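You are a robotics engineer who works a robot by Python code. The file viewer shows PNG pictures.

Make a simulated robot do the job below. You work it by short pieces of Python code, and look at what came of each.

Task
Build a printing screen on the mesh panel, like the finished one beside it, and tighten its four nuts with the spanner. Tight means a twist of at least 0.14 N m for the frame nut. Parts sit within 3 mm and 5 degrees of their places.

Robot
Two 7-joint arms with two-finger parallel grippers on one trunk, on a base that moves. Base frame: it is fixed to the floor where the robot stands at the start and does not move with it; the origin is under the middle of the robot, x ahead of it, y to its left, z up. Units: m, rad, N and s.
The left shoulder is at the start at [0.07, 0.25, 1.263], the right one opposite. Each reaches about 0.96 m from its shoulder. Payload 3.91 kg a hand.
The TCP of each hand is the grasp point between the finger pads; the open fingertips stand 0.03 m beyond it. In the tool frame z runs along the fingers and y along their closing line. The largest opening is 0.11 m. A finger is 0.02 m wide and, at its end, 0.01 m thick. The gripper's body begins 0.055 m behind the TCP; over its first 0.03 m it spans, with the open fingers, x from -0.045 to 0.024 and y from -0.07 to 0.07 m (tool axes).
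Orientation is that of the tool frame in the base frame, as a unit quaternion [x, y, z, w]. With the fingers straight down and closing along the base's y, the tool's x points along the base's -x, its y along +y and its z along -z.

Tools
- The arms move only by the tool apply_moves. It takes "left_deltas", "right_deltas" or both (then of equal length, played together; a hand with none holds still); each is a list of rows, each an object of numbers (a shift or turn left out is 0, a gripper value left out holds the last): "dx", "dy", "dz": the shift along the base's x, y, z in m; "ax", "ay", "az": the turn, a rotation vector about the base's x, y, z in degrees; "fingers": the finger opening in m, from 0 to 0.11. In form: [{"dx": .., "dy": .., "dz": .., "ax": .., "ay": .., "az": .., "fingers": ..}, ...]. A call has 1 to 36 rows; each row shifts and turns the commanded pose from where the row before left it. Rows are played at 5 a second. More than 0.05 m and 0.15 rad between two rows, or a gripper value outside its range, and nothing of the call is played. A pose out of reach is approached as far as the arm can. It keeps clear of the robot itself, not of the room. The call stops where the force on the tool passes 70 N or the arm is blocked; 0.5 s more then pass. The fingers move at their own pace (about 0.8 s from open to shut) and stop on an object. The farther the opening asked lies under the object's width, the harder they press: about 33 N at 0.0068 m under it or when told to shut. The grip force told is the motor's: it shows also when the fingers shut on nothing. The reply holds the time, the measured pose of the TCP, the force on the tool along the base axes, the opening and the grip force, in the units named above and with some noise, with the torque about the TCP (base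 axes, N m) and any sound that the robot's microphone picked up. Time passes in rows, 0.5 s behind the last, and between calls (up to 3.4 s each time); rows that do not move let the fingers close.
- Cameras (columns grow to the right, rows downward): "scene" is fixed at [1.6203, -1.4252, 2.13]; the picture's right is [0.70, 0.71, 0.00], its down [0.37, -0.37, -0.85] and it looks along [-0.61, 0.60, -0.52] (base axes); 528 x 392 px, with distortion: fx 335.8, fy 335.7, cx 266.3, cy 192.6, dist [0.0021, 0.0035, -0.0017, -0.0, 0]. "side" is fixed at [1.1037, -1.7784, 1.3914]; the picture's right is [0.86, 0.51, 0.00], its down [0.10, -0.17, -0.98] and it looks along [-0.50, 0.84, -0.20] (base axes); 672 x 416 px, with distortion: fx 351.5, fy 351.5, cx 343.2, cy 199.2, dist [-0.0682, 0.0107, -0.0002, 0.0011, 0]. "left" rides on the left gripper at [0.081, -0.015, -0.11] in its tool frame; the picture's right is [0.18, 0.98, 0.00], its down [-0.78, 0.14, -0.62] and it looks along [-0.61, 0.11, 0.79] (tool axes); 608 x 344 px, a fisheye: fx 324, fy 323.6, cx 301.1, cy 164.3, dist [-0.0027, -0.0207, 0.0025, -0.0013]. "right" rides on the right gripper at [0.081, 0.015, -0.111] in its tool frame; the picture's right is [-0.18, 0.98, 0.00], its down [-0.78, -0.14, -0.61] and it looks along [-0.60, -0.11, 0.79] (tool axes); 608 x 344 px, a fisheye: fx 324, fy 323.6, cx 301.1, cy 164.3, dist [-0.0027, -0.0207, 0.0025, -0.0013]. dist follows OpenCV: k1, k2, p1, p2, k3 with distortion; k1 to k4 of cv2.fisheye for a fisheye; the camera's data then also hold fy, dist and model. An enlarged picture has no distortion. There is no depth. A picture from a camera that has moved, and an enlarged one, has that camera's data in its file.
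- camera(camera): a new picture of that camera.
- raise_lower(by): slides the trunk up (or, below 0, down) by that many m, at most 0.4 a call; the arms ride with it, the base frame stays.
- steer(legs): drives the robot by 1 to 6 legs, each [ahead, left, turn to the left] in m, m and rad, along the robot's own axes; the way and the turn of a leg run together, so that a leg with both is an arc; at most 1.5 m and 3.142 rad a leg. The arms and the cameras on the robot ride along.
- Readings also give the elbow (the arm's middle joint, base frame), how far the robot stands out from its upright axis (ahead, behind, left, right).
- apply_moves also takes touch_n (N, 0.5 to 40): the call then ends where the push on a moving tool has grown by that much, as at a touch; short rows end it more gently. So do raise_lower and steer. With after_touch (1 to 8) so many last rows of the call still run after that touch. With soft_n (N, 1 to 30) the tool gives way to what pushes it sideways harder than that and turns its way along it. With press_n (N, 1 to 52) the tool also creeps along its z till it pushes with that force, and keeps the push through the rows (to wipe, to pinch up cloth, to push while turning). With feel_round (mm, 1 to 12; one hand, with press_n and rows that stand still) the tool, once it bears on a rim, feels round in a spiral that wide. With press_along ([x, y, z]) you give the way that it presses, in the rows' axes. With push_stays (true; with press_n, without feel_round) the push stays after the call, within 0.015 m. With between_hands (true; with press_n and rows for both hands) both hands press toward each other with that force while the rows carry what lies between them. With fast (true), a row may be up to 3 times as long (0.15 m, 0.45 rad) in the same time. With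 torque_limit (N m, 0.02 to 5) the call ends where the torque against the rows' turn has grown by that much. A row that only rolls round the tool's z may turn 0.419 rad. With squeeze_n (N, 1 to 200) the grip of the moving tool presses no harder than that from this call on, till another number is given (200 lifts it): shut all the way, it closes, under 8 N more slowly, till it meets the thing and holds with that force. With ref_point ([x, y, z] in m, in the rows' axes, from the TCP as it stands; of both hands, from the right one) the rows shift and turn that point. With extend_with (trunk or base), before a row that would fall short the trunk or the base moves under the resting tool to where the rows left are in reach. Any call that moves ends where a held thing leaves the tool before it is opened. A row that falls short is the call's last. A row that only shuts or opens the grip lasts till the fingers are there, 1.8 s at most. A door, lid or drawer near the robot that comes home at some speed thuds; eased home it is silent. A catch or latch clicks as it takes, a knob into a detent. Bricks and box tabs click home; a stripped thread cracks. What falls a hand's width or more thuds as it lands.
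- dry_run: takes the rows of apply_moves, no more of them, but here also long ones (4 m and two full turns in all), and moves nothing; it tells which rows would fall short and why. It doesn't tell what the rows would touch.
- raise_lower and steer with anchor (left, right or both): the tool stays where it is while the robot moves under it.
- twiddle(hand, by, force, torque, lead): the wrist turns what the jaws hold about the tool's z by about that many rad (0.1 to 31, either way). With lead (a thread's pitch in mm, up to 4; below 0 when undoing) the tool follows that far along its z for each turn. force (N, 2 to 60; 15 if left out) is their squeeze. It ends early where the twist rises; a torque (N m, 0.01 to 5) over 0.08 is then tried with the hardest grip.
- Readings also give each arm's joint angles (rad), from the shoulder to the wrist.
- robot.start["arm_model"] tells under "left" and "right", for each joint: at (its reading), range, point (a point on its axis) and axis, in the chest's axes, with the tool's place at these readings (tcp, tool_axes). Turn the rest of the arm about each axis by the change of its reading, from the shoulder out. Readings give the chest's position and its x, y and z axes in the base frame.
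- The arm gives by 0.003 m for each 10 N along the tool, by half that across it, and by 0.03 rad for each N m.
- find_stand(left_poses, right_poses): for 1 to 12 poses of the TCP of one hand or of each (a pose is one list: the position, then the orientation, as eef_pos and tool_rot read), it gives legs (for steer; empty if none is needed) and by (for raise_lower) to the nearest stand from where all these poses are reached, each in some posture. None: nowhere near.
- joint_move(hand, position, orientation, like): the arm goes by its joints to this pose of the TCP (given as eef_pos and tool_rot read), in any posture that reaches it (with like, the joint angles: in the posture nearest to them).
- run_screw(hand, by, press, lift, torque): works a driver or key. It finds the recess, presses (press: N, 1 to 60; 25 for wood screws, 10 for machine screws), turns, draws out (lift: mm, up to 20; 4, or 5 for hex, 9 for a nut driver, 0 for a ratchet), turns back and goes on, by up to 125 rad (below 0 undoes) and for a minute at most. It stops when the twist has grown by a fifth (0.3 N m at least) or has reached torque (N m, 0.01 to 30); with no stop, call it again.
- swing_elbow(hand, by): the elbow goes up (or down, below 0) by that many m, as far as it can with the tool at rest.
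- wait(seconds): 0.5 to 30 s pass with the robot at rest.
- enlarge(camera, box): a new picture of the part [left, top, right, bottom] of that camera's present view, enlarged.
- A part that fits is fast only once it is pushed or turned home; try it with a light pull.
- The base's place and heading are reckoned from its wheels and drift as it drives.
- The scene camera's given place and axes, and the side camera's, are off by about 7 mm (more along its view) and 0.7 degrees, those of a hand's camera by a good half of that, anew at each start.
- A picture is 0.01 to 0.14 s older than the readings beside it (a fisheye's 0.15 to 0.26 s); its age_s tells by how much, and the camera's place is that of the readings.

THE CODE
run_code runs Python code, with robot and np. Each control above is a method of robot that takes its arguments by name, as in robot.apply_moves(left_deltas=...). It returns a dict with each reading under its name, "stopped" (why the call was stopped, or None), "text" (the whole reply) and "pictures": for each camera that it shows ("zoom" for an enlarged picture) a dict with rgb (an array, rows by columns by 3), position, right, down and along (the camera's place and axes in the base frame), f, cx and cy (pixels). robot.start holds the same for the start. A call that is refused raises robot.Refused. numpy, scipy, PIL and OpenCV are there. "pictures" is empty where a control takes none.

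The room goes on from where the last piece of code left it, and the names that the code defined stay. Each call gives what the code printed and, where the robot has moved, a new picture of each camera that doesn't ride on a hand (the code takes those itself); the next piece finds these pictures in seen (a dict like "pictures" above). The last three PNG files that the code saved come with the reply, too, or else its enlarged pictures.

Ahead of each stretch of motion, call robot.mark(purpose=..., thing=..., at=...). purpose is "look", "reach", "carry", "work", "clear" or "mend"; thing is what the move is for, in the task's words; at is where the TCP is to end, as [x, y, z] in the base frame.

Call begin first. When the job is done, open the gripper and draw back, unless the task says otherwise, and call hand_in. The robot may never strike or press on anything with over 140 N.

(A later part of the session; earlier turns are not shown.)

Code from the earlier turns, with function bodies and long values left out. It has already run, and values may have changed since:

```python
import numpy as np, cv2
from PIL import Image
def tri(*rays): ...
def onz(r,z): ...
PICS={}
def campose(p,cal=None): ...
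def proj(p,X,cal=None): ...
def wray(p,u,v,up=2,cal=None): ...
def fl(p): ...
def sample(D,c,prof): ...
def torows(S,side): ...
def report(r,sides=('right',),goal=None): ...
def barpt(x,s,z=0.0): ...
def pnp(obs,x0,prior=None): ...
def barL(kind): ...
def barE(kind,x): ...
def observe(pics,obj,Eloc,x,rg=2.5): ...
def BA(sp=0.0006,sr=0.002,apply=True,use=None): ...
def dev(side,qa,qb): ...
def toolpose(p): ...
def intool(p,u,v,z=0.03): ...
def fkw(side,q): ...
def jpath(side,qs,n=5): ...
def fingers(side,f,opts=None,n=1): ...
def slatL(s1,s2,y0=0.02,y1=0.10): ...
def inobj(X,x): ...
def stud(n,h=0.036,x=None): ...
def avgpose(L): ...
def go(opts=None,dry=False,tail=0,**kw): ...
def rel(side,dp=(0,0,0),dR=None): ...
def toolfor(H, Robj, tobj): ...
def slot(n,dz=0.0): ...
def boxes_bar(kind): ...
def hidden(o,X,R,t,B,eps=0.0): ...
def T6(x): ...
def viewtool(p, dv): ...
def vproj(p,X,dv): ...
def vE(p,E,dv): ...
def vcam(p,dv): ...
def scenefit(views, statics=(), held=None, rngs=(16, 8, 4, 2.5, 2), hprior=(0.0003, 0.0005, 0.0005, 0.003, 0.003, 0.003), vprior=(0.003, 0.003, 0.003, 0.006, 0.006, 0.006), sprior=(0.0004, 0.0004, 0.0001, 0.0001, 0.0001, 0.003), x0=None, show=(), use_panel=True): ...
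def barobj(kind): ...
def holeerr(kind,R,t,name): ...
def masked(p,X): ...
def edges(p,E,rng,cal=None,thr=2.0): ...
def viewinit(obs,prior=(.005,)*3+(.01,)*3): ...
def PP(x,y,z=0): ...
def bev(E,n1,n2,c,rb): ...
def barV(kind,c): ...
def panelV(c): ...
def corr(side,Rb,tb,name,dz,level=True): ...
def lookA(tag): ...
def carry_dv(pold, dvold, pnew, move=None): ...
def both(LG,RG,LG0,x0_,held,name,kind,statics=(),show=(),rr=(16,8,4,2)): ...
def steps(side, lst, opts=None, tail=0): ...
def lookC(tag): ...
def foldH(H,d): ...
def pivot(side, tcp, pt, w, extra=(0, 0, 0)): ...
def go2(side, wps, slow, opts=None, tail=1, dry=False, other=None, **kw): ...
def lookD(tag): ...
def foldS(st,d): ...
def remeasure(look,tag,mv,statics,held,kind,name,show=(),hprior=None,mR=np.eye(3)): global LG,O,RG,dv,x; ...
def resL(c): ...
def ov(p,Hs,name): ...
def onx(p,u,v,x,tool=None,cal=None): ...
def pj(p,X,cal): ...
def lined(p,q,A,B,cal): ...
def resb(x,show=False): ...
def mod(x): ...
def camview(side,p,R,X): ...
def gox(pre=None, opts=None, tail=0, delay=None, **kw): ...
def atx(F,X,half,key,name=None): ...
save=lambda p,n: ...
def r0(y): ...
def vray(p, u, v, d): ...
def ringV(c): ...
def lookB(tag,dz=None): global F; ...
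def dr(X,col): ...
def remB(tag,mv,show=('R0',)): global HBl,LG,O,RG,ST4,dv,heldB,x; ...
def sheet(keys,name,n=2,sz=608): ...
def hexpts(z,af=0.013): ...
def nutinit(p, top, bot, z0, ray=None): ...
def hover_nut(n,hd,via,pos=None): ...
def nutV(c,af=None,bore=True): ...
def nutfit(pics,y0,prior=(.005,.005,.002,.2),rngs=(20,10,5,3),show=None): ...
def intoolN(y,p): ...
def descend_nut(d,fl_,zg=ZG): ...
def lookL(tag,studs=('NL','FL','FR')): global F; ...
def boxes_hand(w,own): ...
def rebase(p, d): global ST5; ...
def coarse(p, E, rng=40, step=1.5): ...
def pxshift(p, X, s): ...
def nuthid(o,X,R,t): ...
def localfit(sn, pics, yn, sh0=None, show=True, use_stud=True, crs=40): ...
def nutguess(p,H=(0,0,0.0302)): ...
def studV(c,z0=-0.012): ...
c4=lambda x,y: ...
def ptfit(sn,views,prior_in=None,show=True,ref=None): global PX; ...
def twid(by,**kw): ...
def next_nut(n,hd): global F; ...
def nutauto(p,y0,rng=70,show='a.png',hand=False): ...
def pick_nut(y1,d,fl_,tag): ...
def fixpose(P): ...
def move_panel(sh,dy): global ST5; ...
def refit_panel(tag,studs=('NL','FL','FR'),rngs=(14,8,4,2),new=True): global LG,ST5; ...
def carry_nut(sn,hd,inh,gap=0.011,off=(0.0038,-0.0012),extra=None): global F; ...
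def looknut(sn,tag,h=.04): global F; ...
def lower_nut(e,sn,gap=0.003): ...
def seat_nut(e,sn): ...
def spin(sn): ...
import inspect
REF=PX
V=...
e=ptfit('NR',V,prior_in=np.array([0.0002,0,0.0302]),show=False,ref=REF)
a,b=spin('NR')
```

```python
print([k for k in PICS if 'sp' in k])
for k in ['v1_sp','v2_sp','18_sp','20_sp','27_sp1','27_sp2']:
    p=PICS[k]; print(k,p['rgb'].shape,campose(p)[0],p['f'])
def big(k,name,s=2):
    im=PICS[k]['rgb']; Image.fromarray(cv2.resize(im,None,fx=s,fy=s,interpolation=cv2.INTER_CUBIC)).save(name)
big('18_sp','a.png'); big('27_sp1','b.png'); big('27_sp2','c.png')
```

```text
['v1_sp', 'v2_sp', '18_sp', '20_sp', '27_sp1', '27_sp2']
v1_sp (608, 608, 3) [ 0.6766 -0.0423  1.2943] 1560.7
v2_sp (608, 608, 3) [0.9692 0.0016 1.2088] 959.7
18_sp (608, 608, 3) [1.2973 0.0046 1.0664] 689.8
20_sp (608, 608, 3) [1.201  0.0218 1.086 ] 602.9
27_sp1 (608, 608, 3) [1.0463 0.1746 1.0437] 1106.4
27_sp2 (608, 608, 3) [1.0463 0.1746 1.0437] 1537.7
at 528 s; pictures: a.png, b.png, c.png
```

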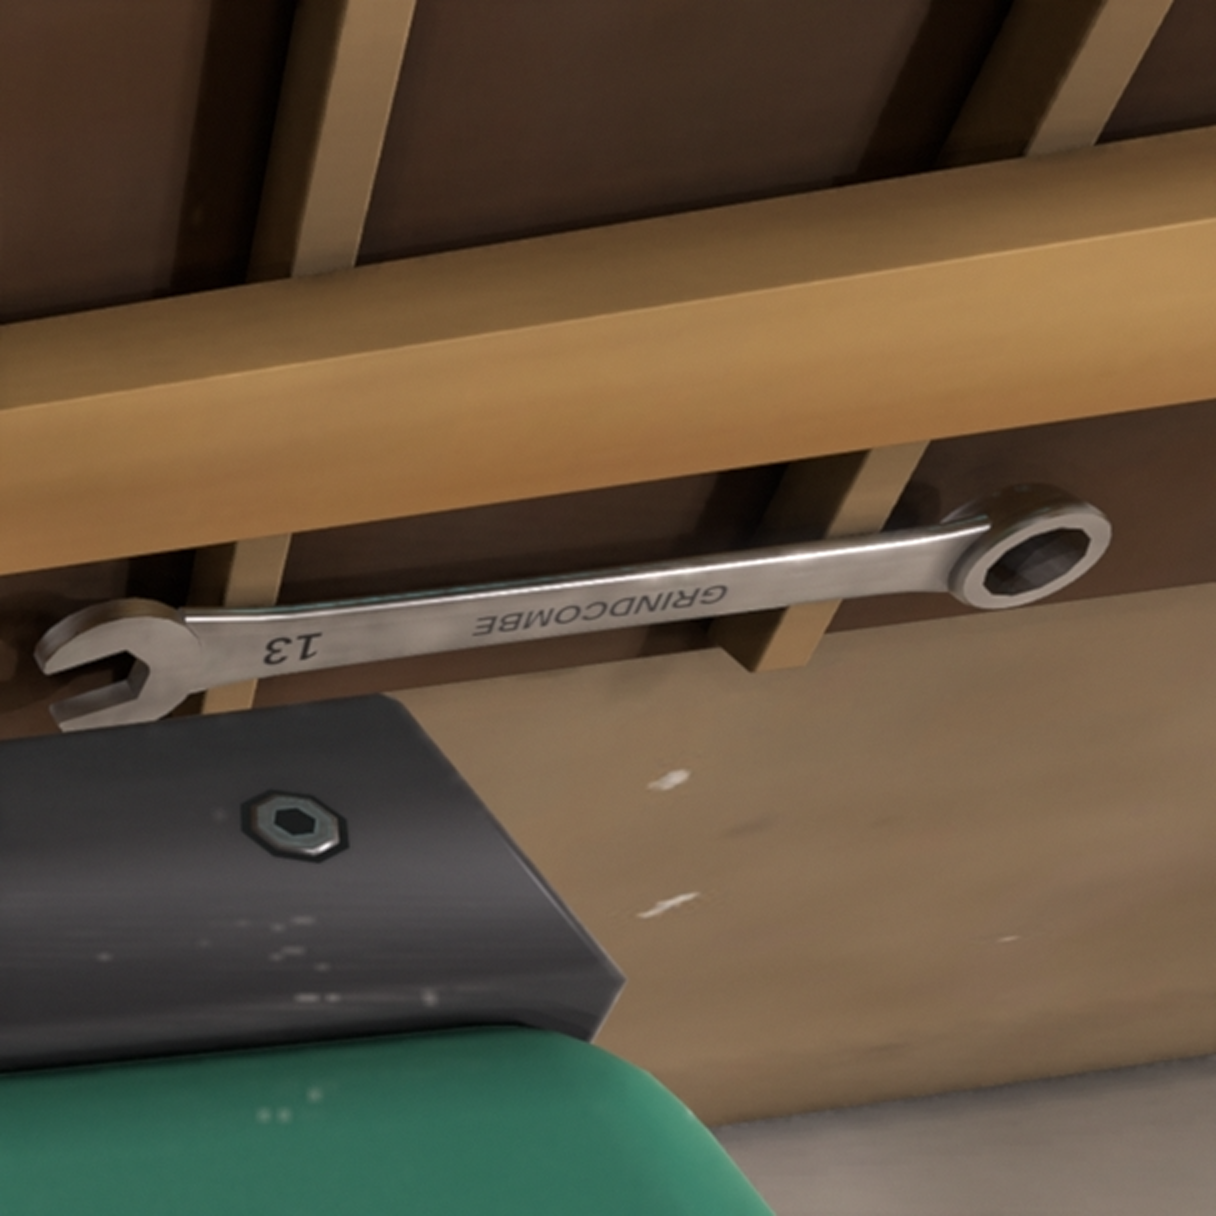

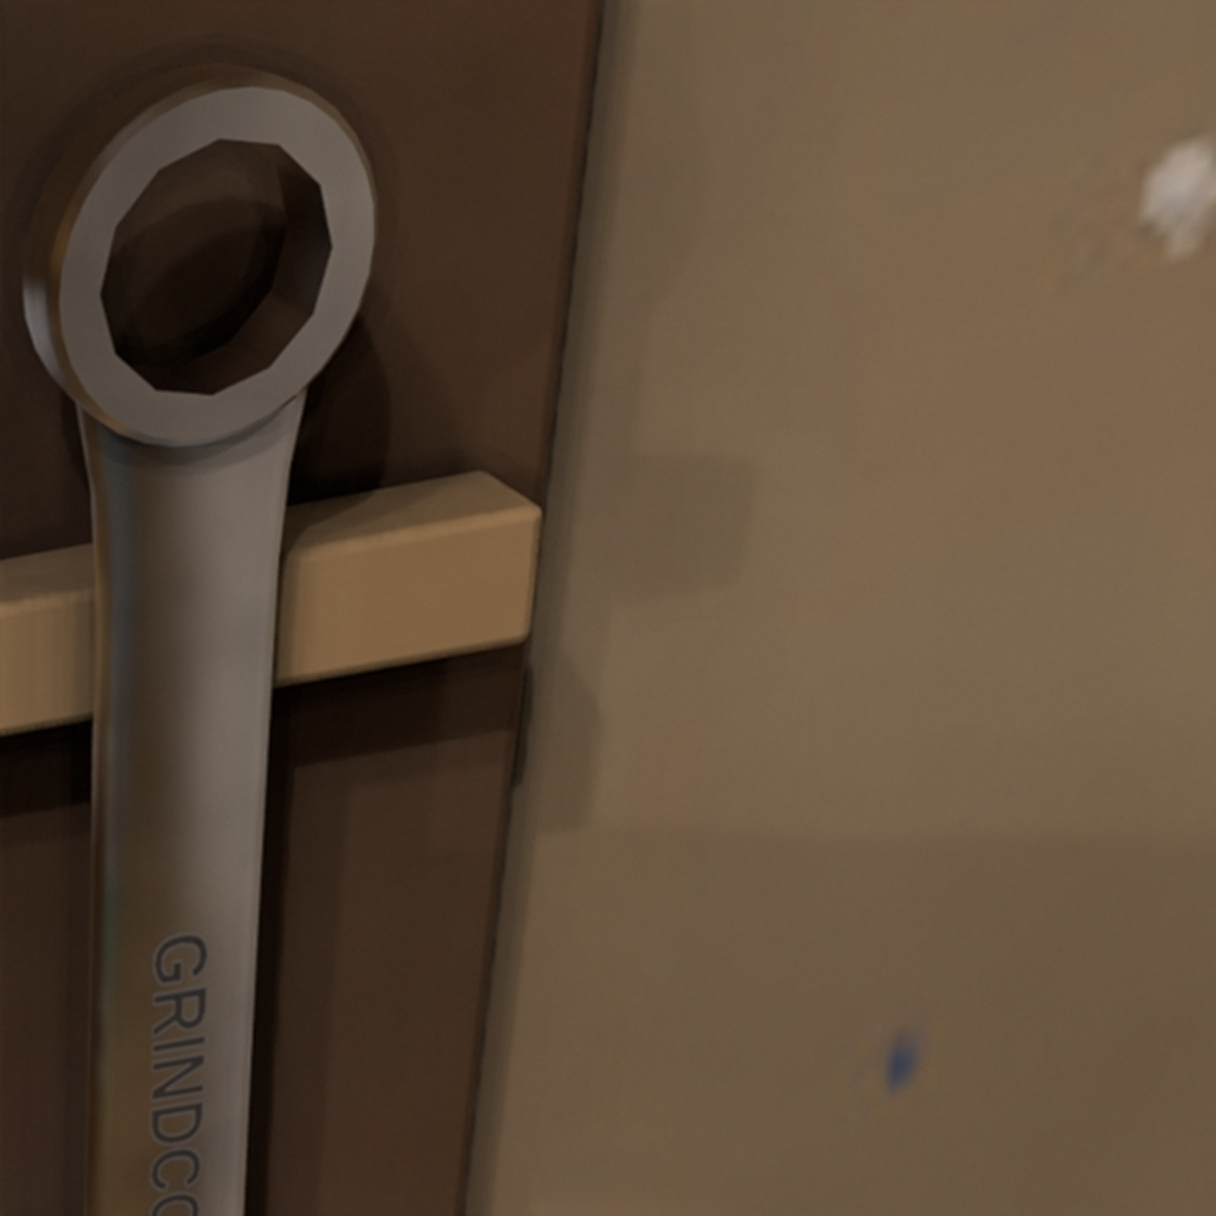

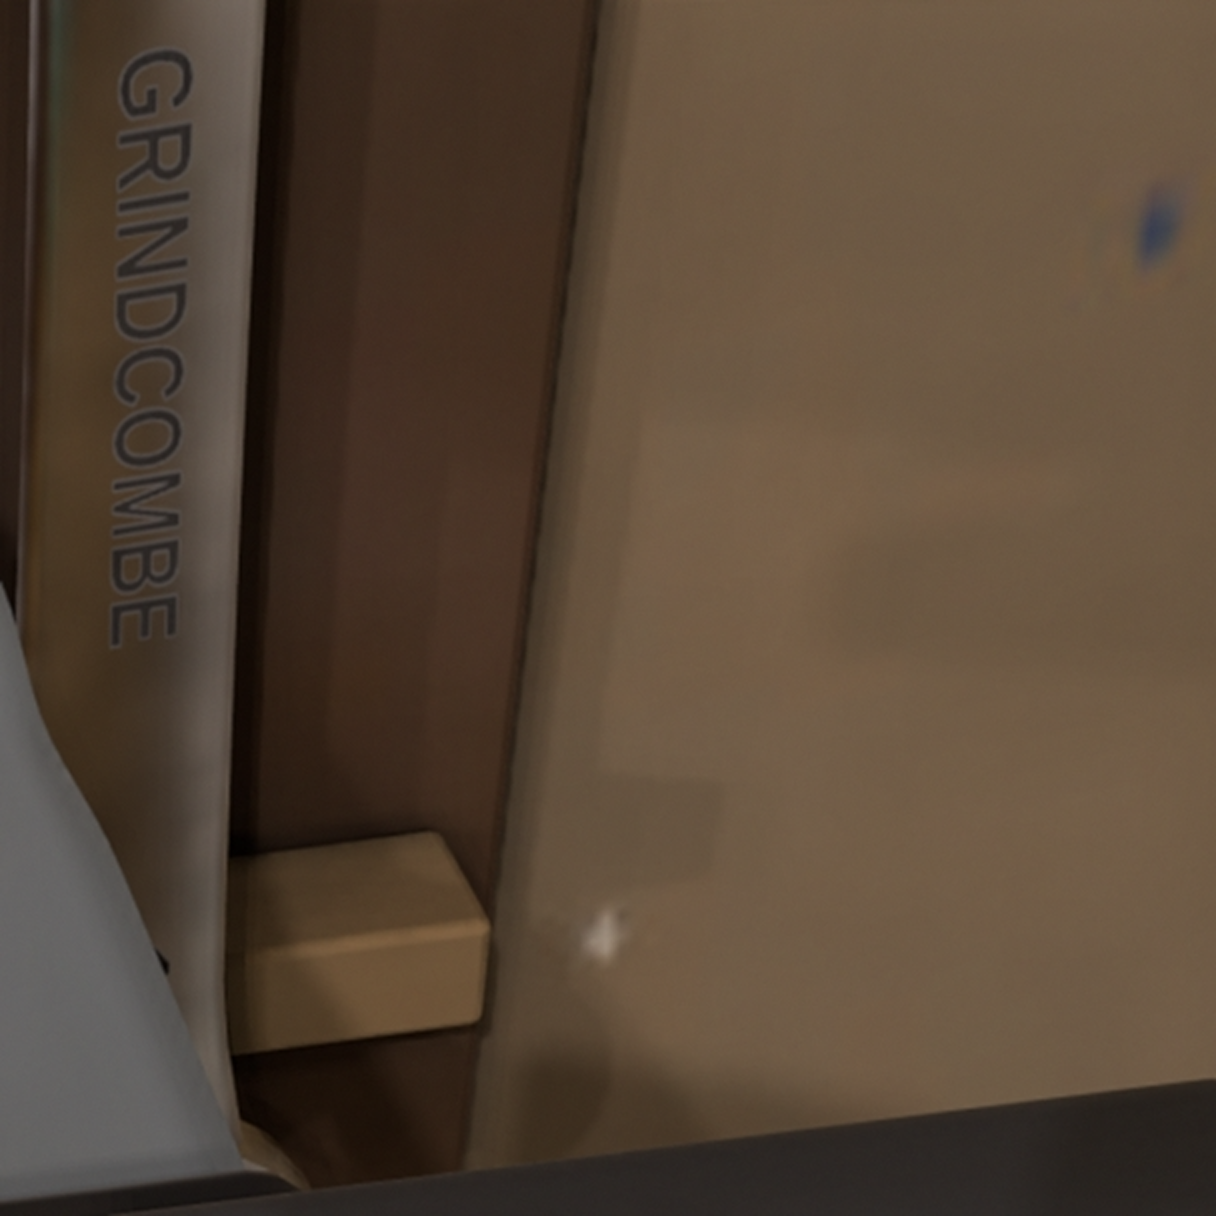

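```python
big('20_sp','a.png'); big('v2_sp','b.png'); big('v1_sp','c.png')
print([k for k in PICS])
```

```text
['v1_panel', 'v1_tray', 'v1_model', 'v1_NL', 'v1_Al', 'v1_sp', 'v1_full', 'v1_pa', 'v1_pb', 'v1_pc', 'v1_pd', 'v2_full', 'g2_full', 'v2_A', 'v2_CB', 'v2_Ar', 'v2_Al', 'v2_Cl', 'v2_Br', 'v2_Bl', 'v2_sp', 'v3_full', 'g3_full', 'v3_A', 'v3_CB', 'v3_A2', 'v3_f1', 'v3_f2', 'v4_full', 'v4_A', 'v4_CB', 'v4_A2', 'v4_sl', 'g5_full', 'g5_P', 'g5_NL', 'v5_full', 'v6_full', 'g6_full', 'g6_NL', 'g6_bar', 'g6_FL', 'g6_FR', 'g6_P', 'v6_A', 'v6_P1', 'v6_P2', 'v6_P3', '7g_NL', '7g_bar', '7g_FL', '7g_FR', '7g_P', '7v_A', '7v_P1', '7v_P2', '7v_P3', '8g_NL', '8g_bar', '8g_FL', '8g_FR', '8g_P', '8v_A', '8v_P1', '8v_P2', '8v_P3', '9g_NL', '9g_P', '10g_NL', '10g_bar', '10g_FL', '10g_FR', '10g_P', '10v_A', '10v_P1', '10v_P2', '10v_P3', '11g_NL', '11g_P', '12_full', '12_A', '12_sl', '12_sl2', '12_B', '13_full', '13g_full', '13g_NL', '13g_FL', '13g_mid', '13g_m2', '13g_P', '13_C', '13_P1', '13_P2', '13_P3', '14g_NL', '14g_P', '14g_FL', '14g_mid', '14g_m2', '14_C', '14_P1', '14_P2', '14_P3', '15g_NL', '15g_FL', '15g_mid', '15g_m2', '15g_P', '15_C', '15_P1', '15_P2', '15_P3', '16g_NL', '16g_FL', '16g_mid', '16g_m2', '16g_P', '16_C', '16_P1', '16_P2', '16_P3', '17g_NL', '17g_P', '18_full', '18_D', '18_nuts', '18_B', '18_n3', '18_n4', '18_sp', '19_full', '19_D', '19_D2', '20_full', '20g_full', '20_D', '20_B', '20_n1', '20_n2', '20_n3', '20_sp', '21_full', '21_D', '22_full', '22_D', '22_D2', '23_full', '24_full', '24g_full', '24g_NR', '24g_FR', '24g_NL', '24g_FL', '24g_P', '24_D', '24_P1', '24_P2', '24_P3', '25g_NR', '25g_FR', '25g_NL', '25g_FL', '25g_P', '25_D', '25_P1', '25_P2', '25_P3', '26g_P', '27_full', '27_B', '27_sp1', '27_sp2', '28_full', '28_B', '28_B2', '29_full', '29g_full', '29_f1',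 '29_f2', '29_B1', '29_B2', 'h_l', 'h_r', 'h_hole', 'h_mid', 'h_top', 'h_lown', 'h_rown', 'h_rfin', 'h2_l', 'h2_r', 'h2_a', 'h2_b', 'h2_c', 'h3_l', 'h3_r', 'B0_FR', 'B0_FL', 'B0_NR', 'B0_NL', 'B0_all', 'B0_lend', 'B1_l', 'B1_r', 'B1_FR', 'B1_FL', 'B1_NR', 'B1_NL', 'B1_all', 'B1_l1', 'B1_l2', 'B1_l3', 'B1_l4', 'B1_l5', 'B1_l6', 'B1_m2', 'B1_m3', 'B1_m4', 'B1_m5', 'B2_r', 'B2_l', 'B2_FR', 'B2_FL', 'B2_NR', 'B2_NL', 'B2_m2', 'B2_m3', 'B2_all', 'B2_l1', 'B2_l2', 'B2_l3', 'B2_l4', 'B2_l5', 'B2_l6', 'B2_m4', 'B2_m5', 'B3_r', 'B3_FR', 'B3_FL', 'B3_l5', 'B3_l', 'B3_NR', 'B3_NL', 'B3_m2', 'B3_m3', 'B3_all', 'B3_l1', 'B3_l2', 'B3_l3', 'B3_l4', 'B3_l6', 'B3_m4', 'B3_m5', 'B3_sh', 'B4_r', 'B4_FR', 'B4_l5', 'B4_l', 'B4_FL', 'B4_NR', 'B4_NL', 'B4_m2', 'B4_m3', 'B4_all', 'B4_l1', 'B4_l2', 'B4_l3', 'B4_l4', 'B4_l6', 'B4_m4', 'B4_m5', 'B5_r', 'B5_FR', 'B5_l5', 'B6_r', 'B6_FR', 'B6_l5', 'B7_r', 'B7_FR', 'B7_l5', 'B7_mid', 'B8_r', 'B8_FR', 'B8_l', 'B8_lFL', 'B8_lNL', 'fanL', 'n1h', 'n1h_z', 'n1h_2', 'n1h_3', 'n1g', 'n1g_z', 'n1g2', 'N0_l', 'N0_lNL', 'N0_lFL', 'N0_lFR', 'N0_lall', 'N0_lm', 'n1c', 'n1c_z', 'n1c_l', 'n1c_lz', 'n1d', 'n1d_z', 'n1d_l', 'n1d_lz', 'n1e', 'n1e_z', 'n1e_l', 'n1e_lz', 'n1f', 'n1f_z', 'n1f_l', 'n1f_lz', 'n1g_l', 'n1g_lz', 'n1t', 'n1t_z', 'n1t_l', 'n1t_lz', 'n1u', 'n1u_z', 'n1u_l', 'n1u_lz', 'n2h', 'n2h_z', 'n2g', 'N1_l', 'N1_lNL', 'N1_lFL', 'N1_lFR', 'N1_lall', 'N1_lm', 'NLc', 'NLc_z', 'NLc_l', 'NLc_lz', 'NLd', 'NLd_z', 'NLd_l', 'NLd_lz', 'NLe', 'NLe_z', 'NLe_l', 'NLe_lz', 'NLf', 'NLf_z', 'NLf_l', 'NLf_lz', 'NLt', 'NLt_z', 'NLt_l', 'NLt_lz', 'NLu', 'NLu_z', 'NLu_l', 'NLu_lz', 'n3h', 'n3h_z', 'n3h_4', 'N2_l', 'N2_lNL', 'N2_lFL', 'N2_lFR', 'N2_lall', 'N2_lm', 'n3g', 'FRc', 'FRc_z', 'FRc_l', 'FRc_lz', 'FRd', 'FRd_z', 'FRd_l', 'FRd_lz', 'FRe', 'FRe_z', 'FRe_l', 'FRe_lz',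 'FRt', 'FRt_z', 'FRt_l', 'FRt_lz', 'n4h', 'n4h_z', 'N3_l', 'N3_lNL', 'N3_lFL', 'N3_lFR', 'N3_lall', 'N3_lm', 'n4h2', 'n4g', 'n4g2', 'n4g3', 'NRc', 'NRc_z', 'NRc_l', 'NRc_lz', 'NRd', 'NRd_z', 'NRd_l', 'NRd_lz', 'NRe', 'NRe_z', 'NRe_l', 'NRe_lz', 'NRt', 'NRt_z', 'NRt_l', 'NRt_lz']
at 528 s; pictures: a.png, b.png, c.png
```

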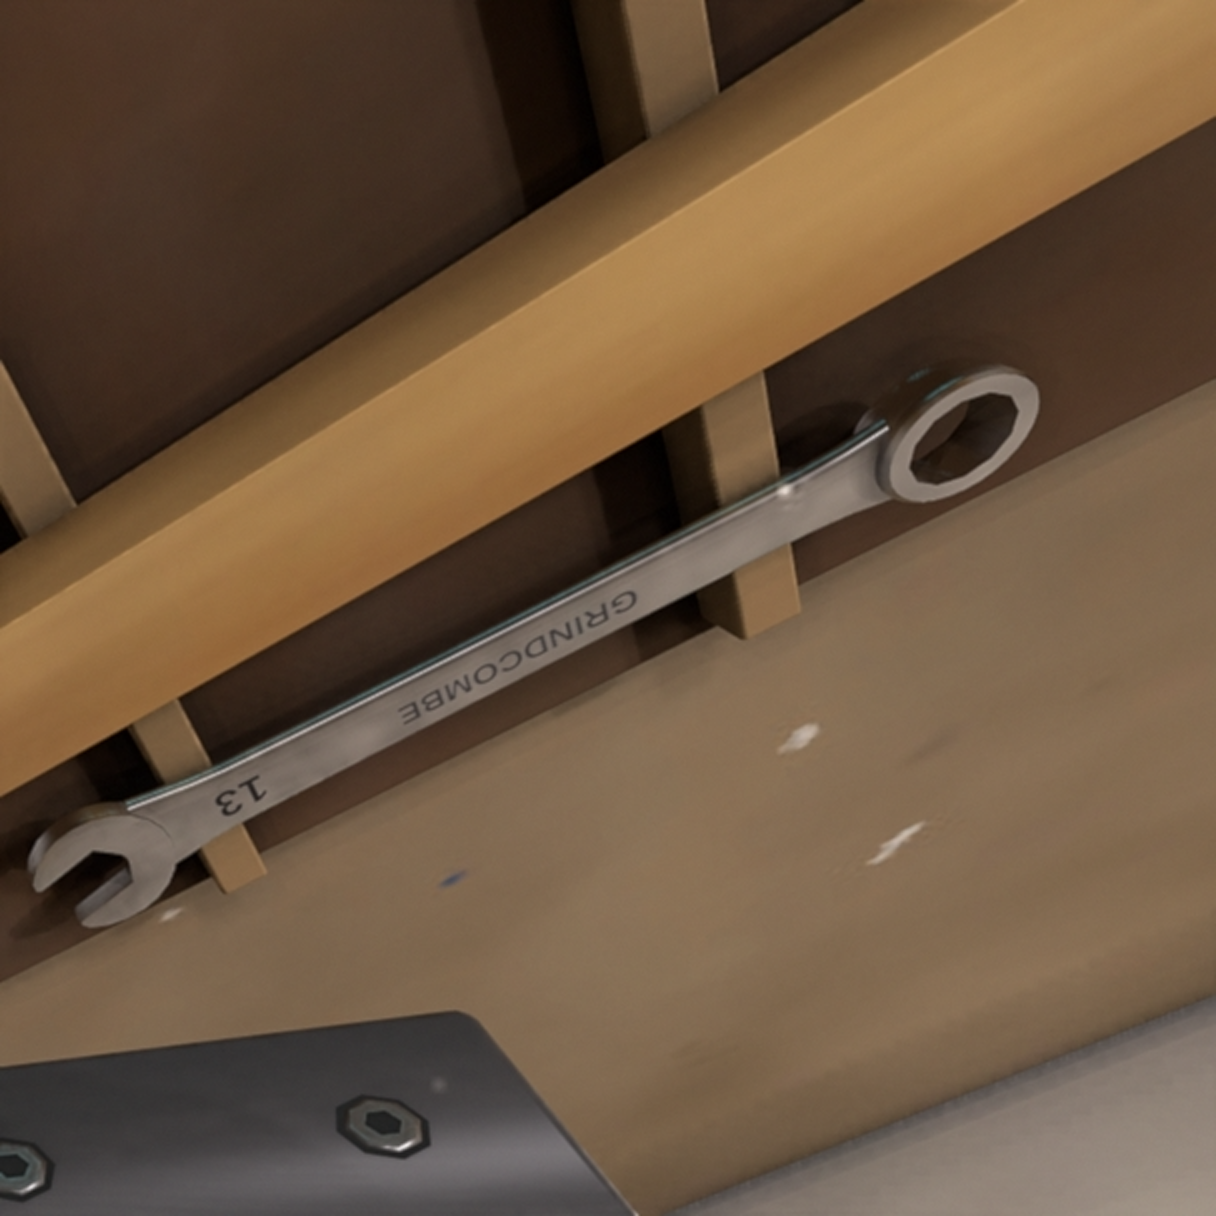

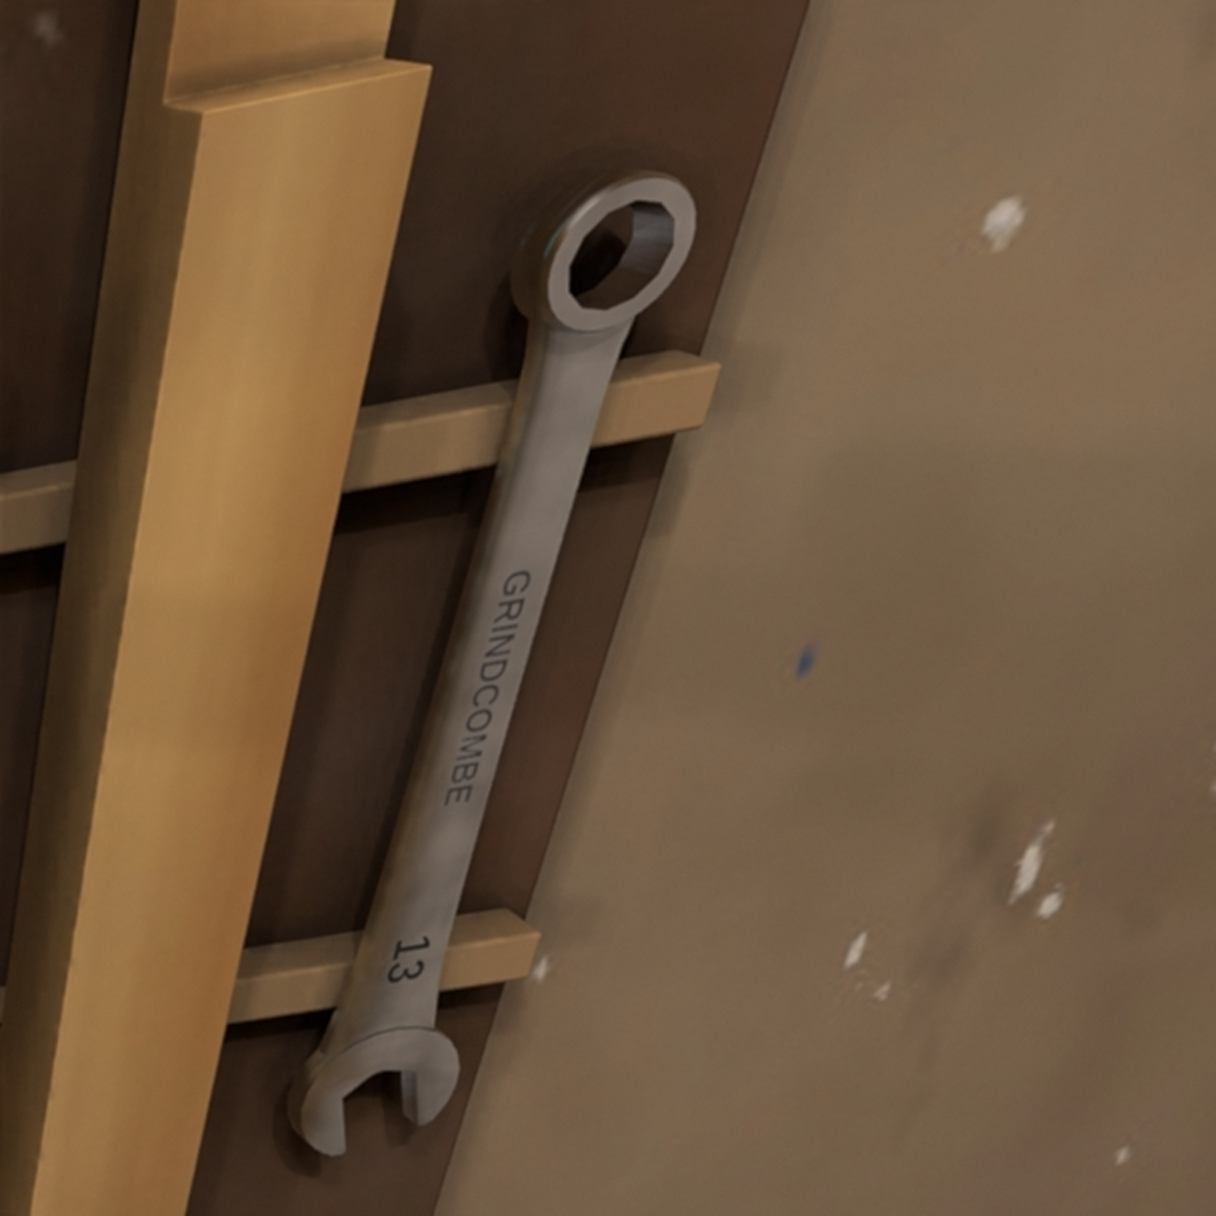

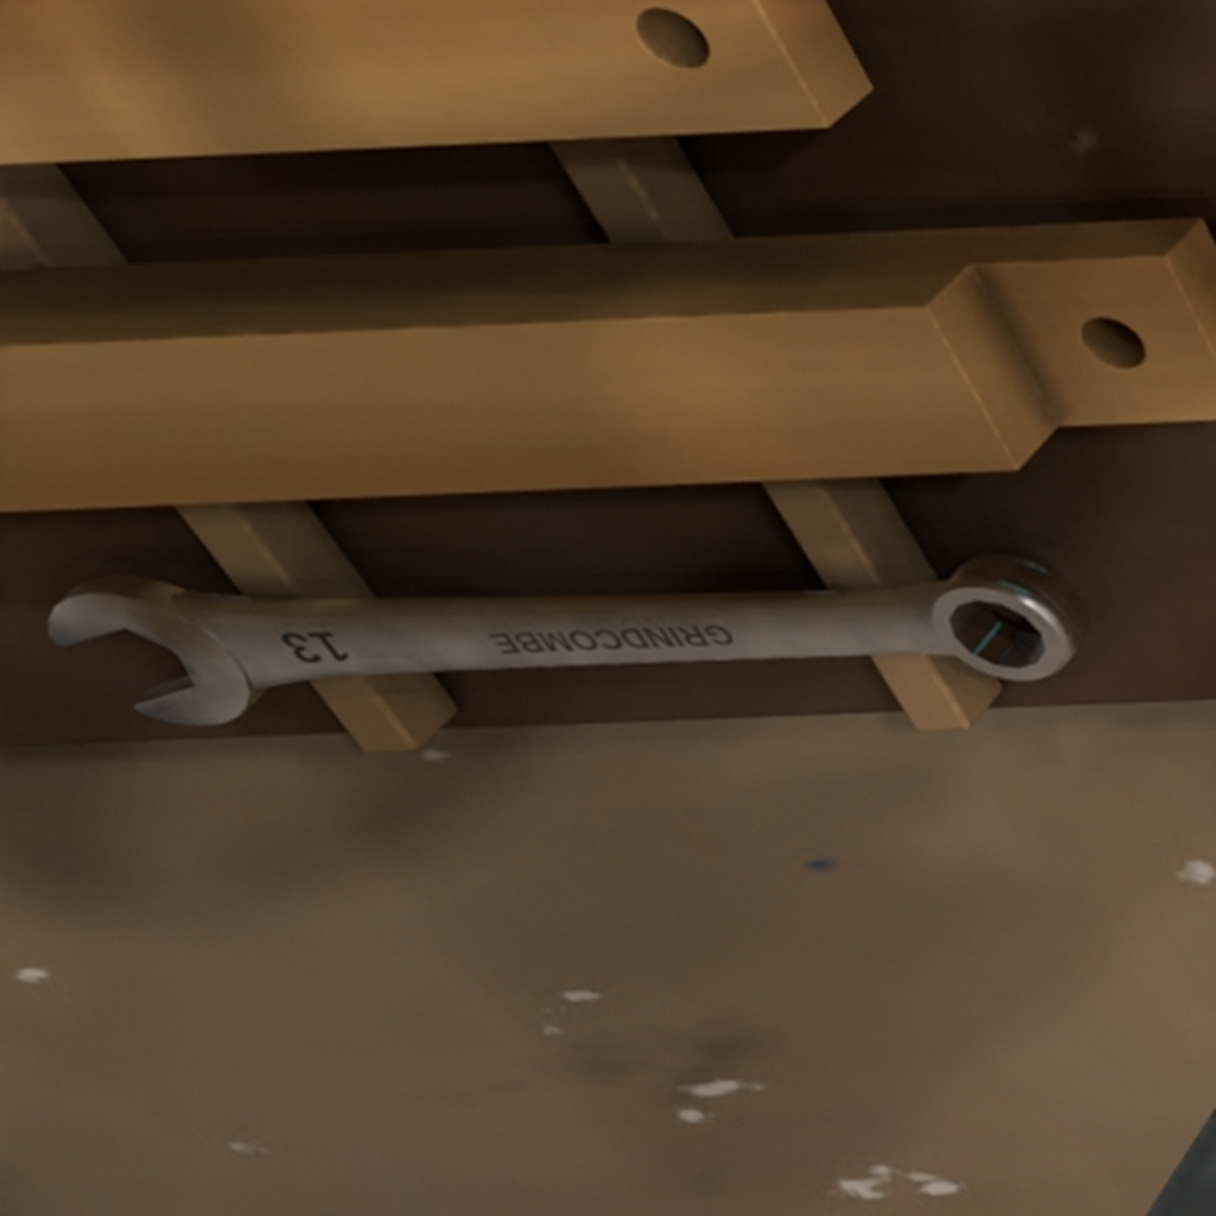

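```python
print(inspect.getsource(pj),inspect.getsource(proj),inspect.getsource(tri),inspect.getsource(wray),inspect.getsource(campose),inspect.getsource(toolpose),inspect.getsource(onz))
# G of the lettering, '1' foot, ring centre
for nm,pts in dict(E={'18_sp':(474,633),'20_sp':(406,726),'v2_sp':(470,802),'27_sp2':(176,636)},
                   ring={'18_sp':(1037,561),'20_sp':(964,438),'v2_sp':(622,256),'27_sp1':(216,267)},
                   throat={'18_sp':(150,668),'20_sp':(128,858),'v2_sp':(375,1073)},
                   slatL={'18_sp':(806,664),'20_sp':(801,611),'v2_sp':(720,365),'27_sp1':(541,512)}).items():
    rays=[wray(PICS[k],*q) for k,q in pts.items()]
    print(nm,tri(rays))
```

```text
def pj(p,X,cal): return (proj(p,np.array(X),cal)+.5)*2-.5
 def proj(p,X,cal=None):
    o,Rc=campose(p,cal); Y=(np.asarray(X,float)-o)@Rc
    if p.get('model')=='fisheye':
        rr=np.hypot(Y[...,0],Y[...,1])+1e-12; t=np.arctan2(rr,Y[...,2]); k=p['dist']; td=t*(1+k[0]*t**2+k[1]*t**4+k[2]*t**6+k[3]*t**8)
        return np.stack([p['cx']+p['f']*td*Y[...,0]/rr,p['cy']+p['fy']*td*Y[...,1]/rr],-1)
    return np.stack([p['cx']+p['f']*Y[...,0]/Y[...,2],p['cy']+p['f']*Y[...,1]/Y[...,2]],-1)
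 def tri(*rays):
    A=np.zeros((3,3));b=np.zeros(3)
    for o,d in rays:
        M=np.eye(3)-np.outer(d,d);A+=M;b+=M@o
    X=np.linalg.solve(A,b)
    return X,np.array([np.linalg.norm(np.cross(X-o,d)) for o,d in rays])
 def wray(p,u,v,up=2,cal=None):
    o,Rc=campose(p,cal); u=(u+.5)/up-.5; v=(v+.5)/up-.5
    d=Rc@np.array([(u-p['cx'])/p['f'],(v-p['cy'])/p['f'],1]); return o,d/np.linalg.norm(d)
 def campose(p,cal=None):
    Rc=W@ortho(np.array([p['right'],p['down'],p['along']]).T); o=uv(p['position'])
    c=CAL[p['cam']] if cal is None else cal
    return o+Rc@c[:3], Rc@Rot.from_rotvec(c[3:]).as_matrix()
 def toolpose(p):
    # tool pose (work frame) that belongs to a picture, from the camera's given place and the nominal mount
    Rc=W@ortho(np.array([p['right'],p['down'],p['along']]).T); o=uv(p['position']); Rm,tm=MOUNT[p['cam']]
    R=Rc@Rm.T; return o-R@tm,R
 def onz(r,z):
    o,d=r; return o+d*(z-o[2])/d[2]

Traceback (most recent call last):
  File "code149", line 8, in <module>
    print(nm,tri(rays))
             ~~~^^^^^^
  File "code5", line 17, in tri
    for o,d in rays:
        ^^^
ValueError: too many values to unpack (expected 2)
at 528 s; pictures: none, as the robot has not moved
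```

```python
for nm,pts in dict(E={'18_sp':(474,633),'20_sp':(406,726),'v2_sp':(470,802),'27_sp2':(176,636)},
                   ring={'18_sp':(1037,561),'20_sp':(964,438),'v2_sp':(622,256),'27_sp1':(216,267)},
                   slatL={'18_sp':(806,664),'20_sp':(801,611),'v2_sp':(720,365),'27_sp1':(541,512)},
                   slatR={'20_sp':(226,893),'v2_sp':(530,972),'27_sp2':(480,1020)}).items():
    print(nm,tri(*[wray(PICS[k],*q) for k,q in pts.items()]))
def rect(p,c,yaw,w,h,s,z):
    # flattened picture: s px per m, centre c, x axis at yaw (deg)
    gx,gy=np.meshgrid((np.arange(int(w*s))+.5)/s-w/2,h/2-(np.arange(int(h*s))+.5)/s); ca,sa=np.cos(np.radians(yaw)),np.sin(np.radians(yaw))
    X=np.stack([c[0]+ca*gx-sa*gy,c[1]+sa*gx+ca*gy,np.full_like(gx,z)],-1); q=proj(p,X).astype(np.float32)
    return cv2.remap(p['rgb'],q[...,0],q[...,1],cv2.INTER_CUBIC)
ims=[rect(PICS[k],(1.163,0.2),-7.5,0.2,0.044,8000,0.875) for k in ('18_sp','20_sp','v2_sp','27_sp1')]
Image.fromarray(np.vstack(ims)).save('a.png')
```

```text
E (array([1.1706, 0.2048, 0.8793]), array([0.0003, 0.0002, 0.0005, 0.0003]))
ring (array([1.0837, 0.2139, 0.8811]), array([0.0005, 0.0012, 0.0004, 0.0004]))
slatL (array([1.1077, 0.2361, 0.8743]), array([0.0004, 0.0011, 0.0002, 0.0005]))
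slatR (array([1.2146, 0.2236, 0.8741]), array([0.0002, 0.0002, 0.0001]))
at 528 s; pictures: a.png
```

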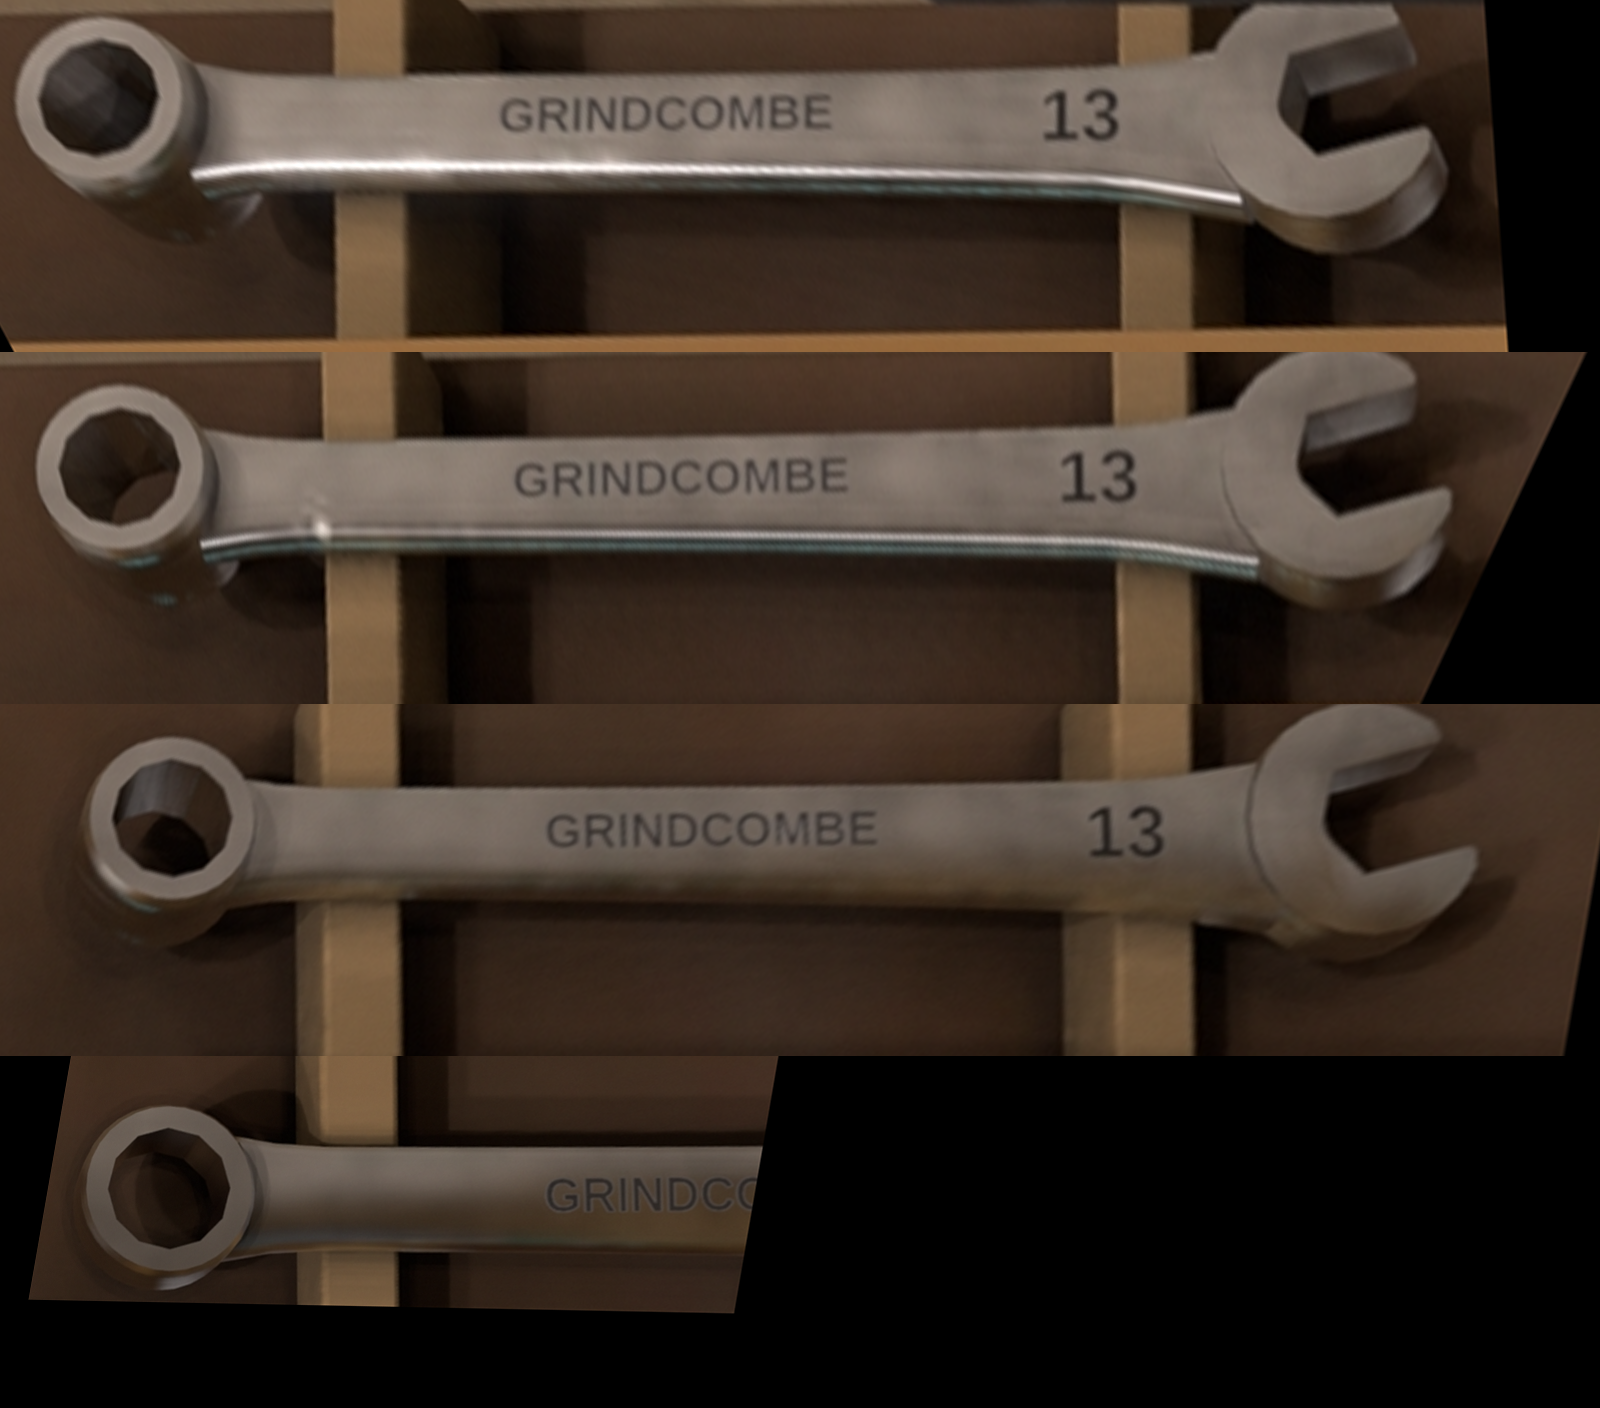

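```python
ims=[rect(PICS[k],(1.2375,0.196),-7.5,0.04,0.04,13000,0.8797) for k in ('18_sp','20_sp','v2_sp')]
im2=[rect(PICS[k],(1.0837,0.2139),-7.5,0.04,0.04,13000,0.8815) for k in ('20_sp','v2_sp','27_sp1')]
Image.fromarray(np.vstack([np.hstack(ims),np.hstack(im2)])).save('a.png')
ims=[rect(PICS[k],(1.163,0.205),-7.0,0.2,0.044,8000,0.8793) for k in ('18_sp','20_sp','v2_sp','27_sp1')]
Image.fromarray(np.vstack(ims)).save('b.png')
```

```text
at 528 s; pictures: a.png, b.png
```

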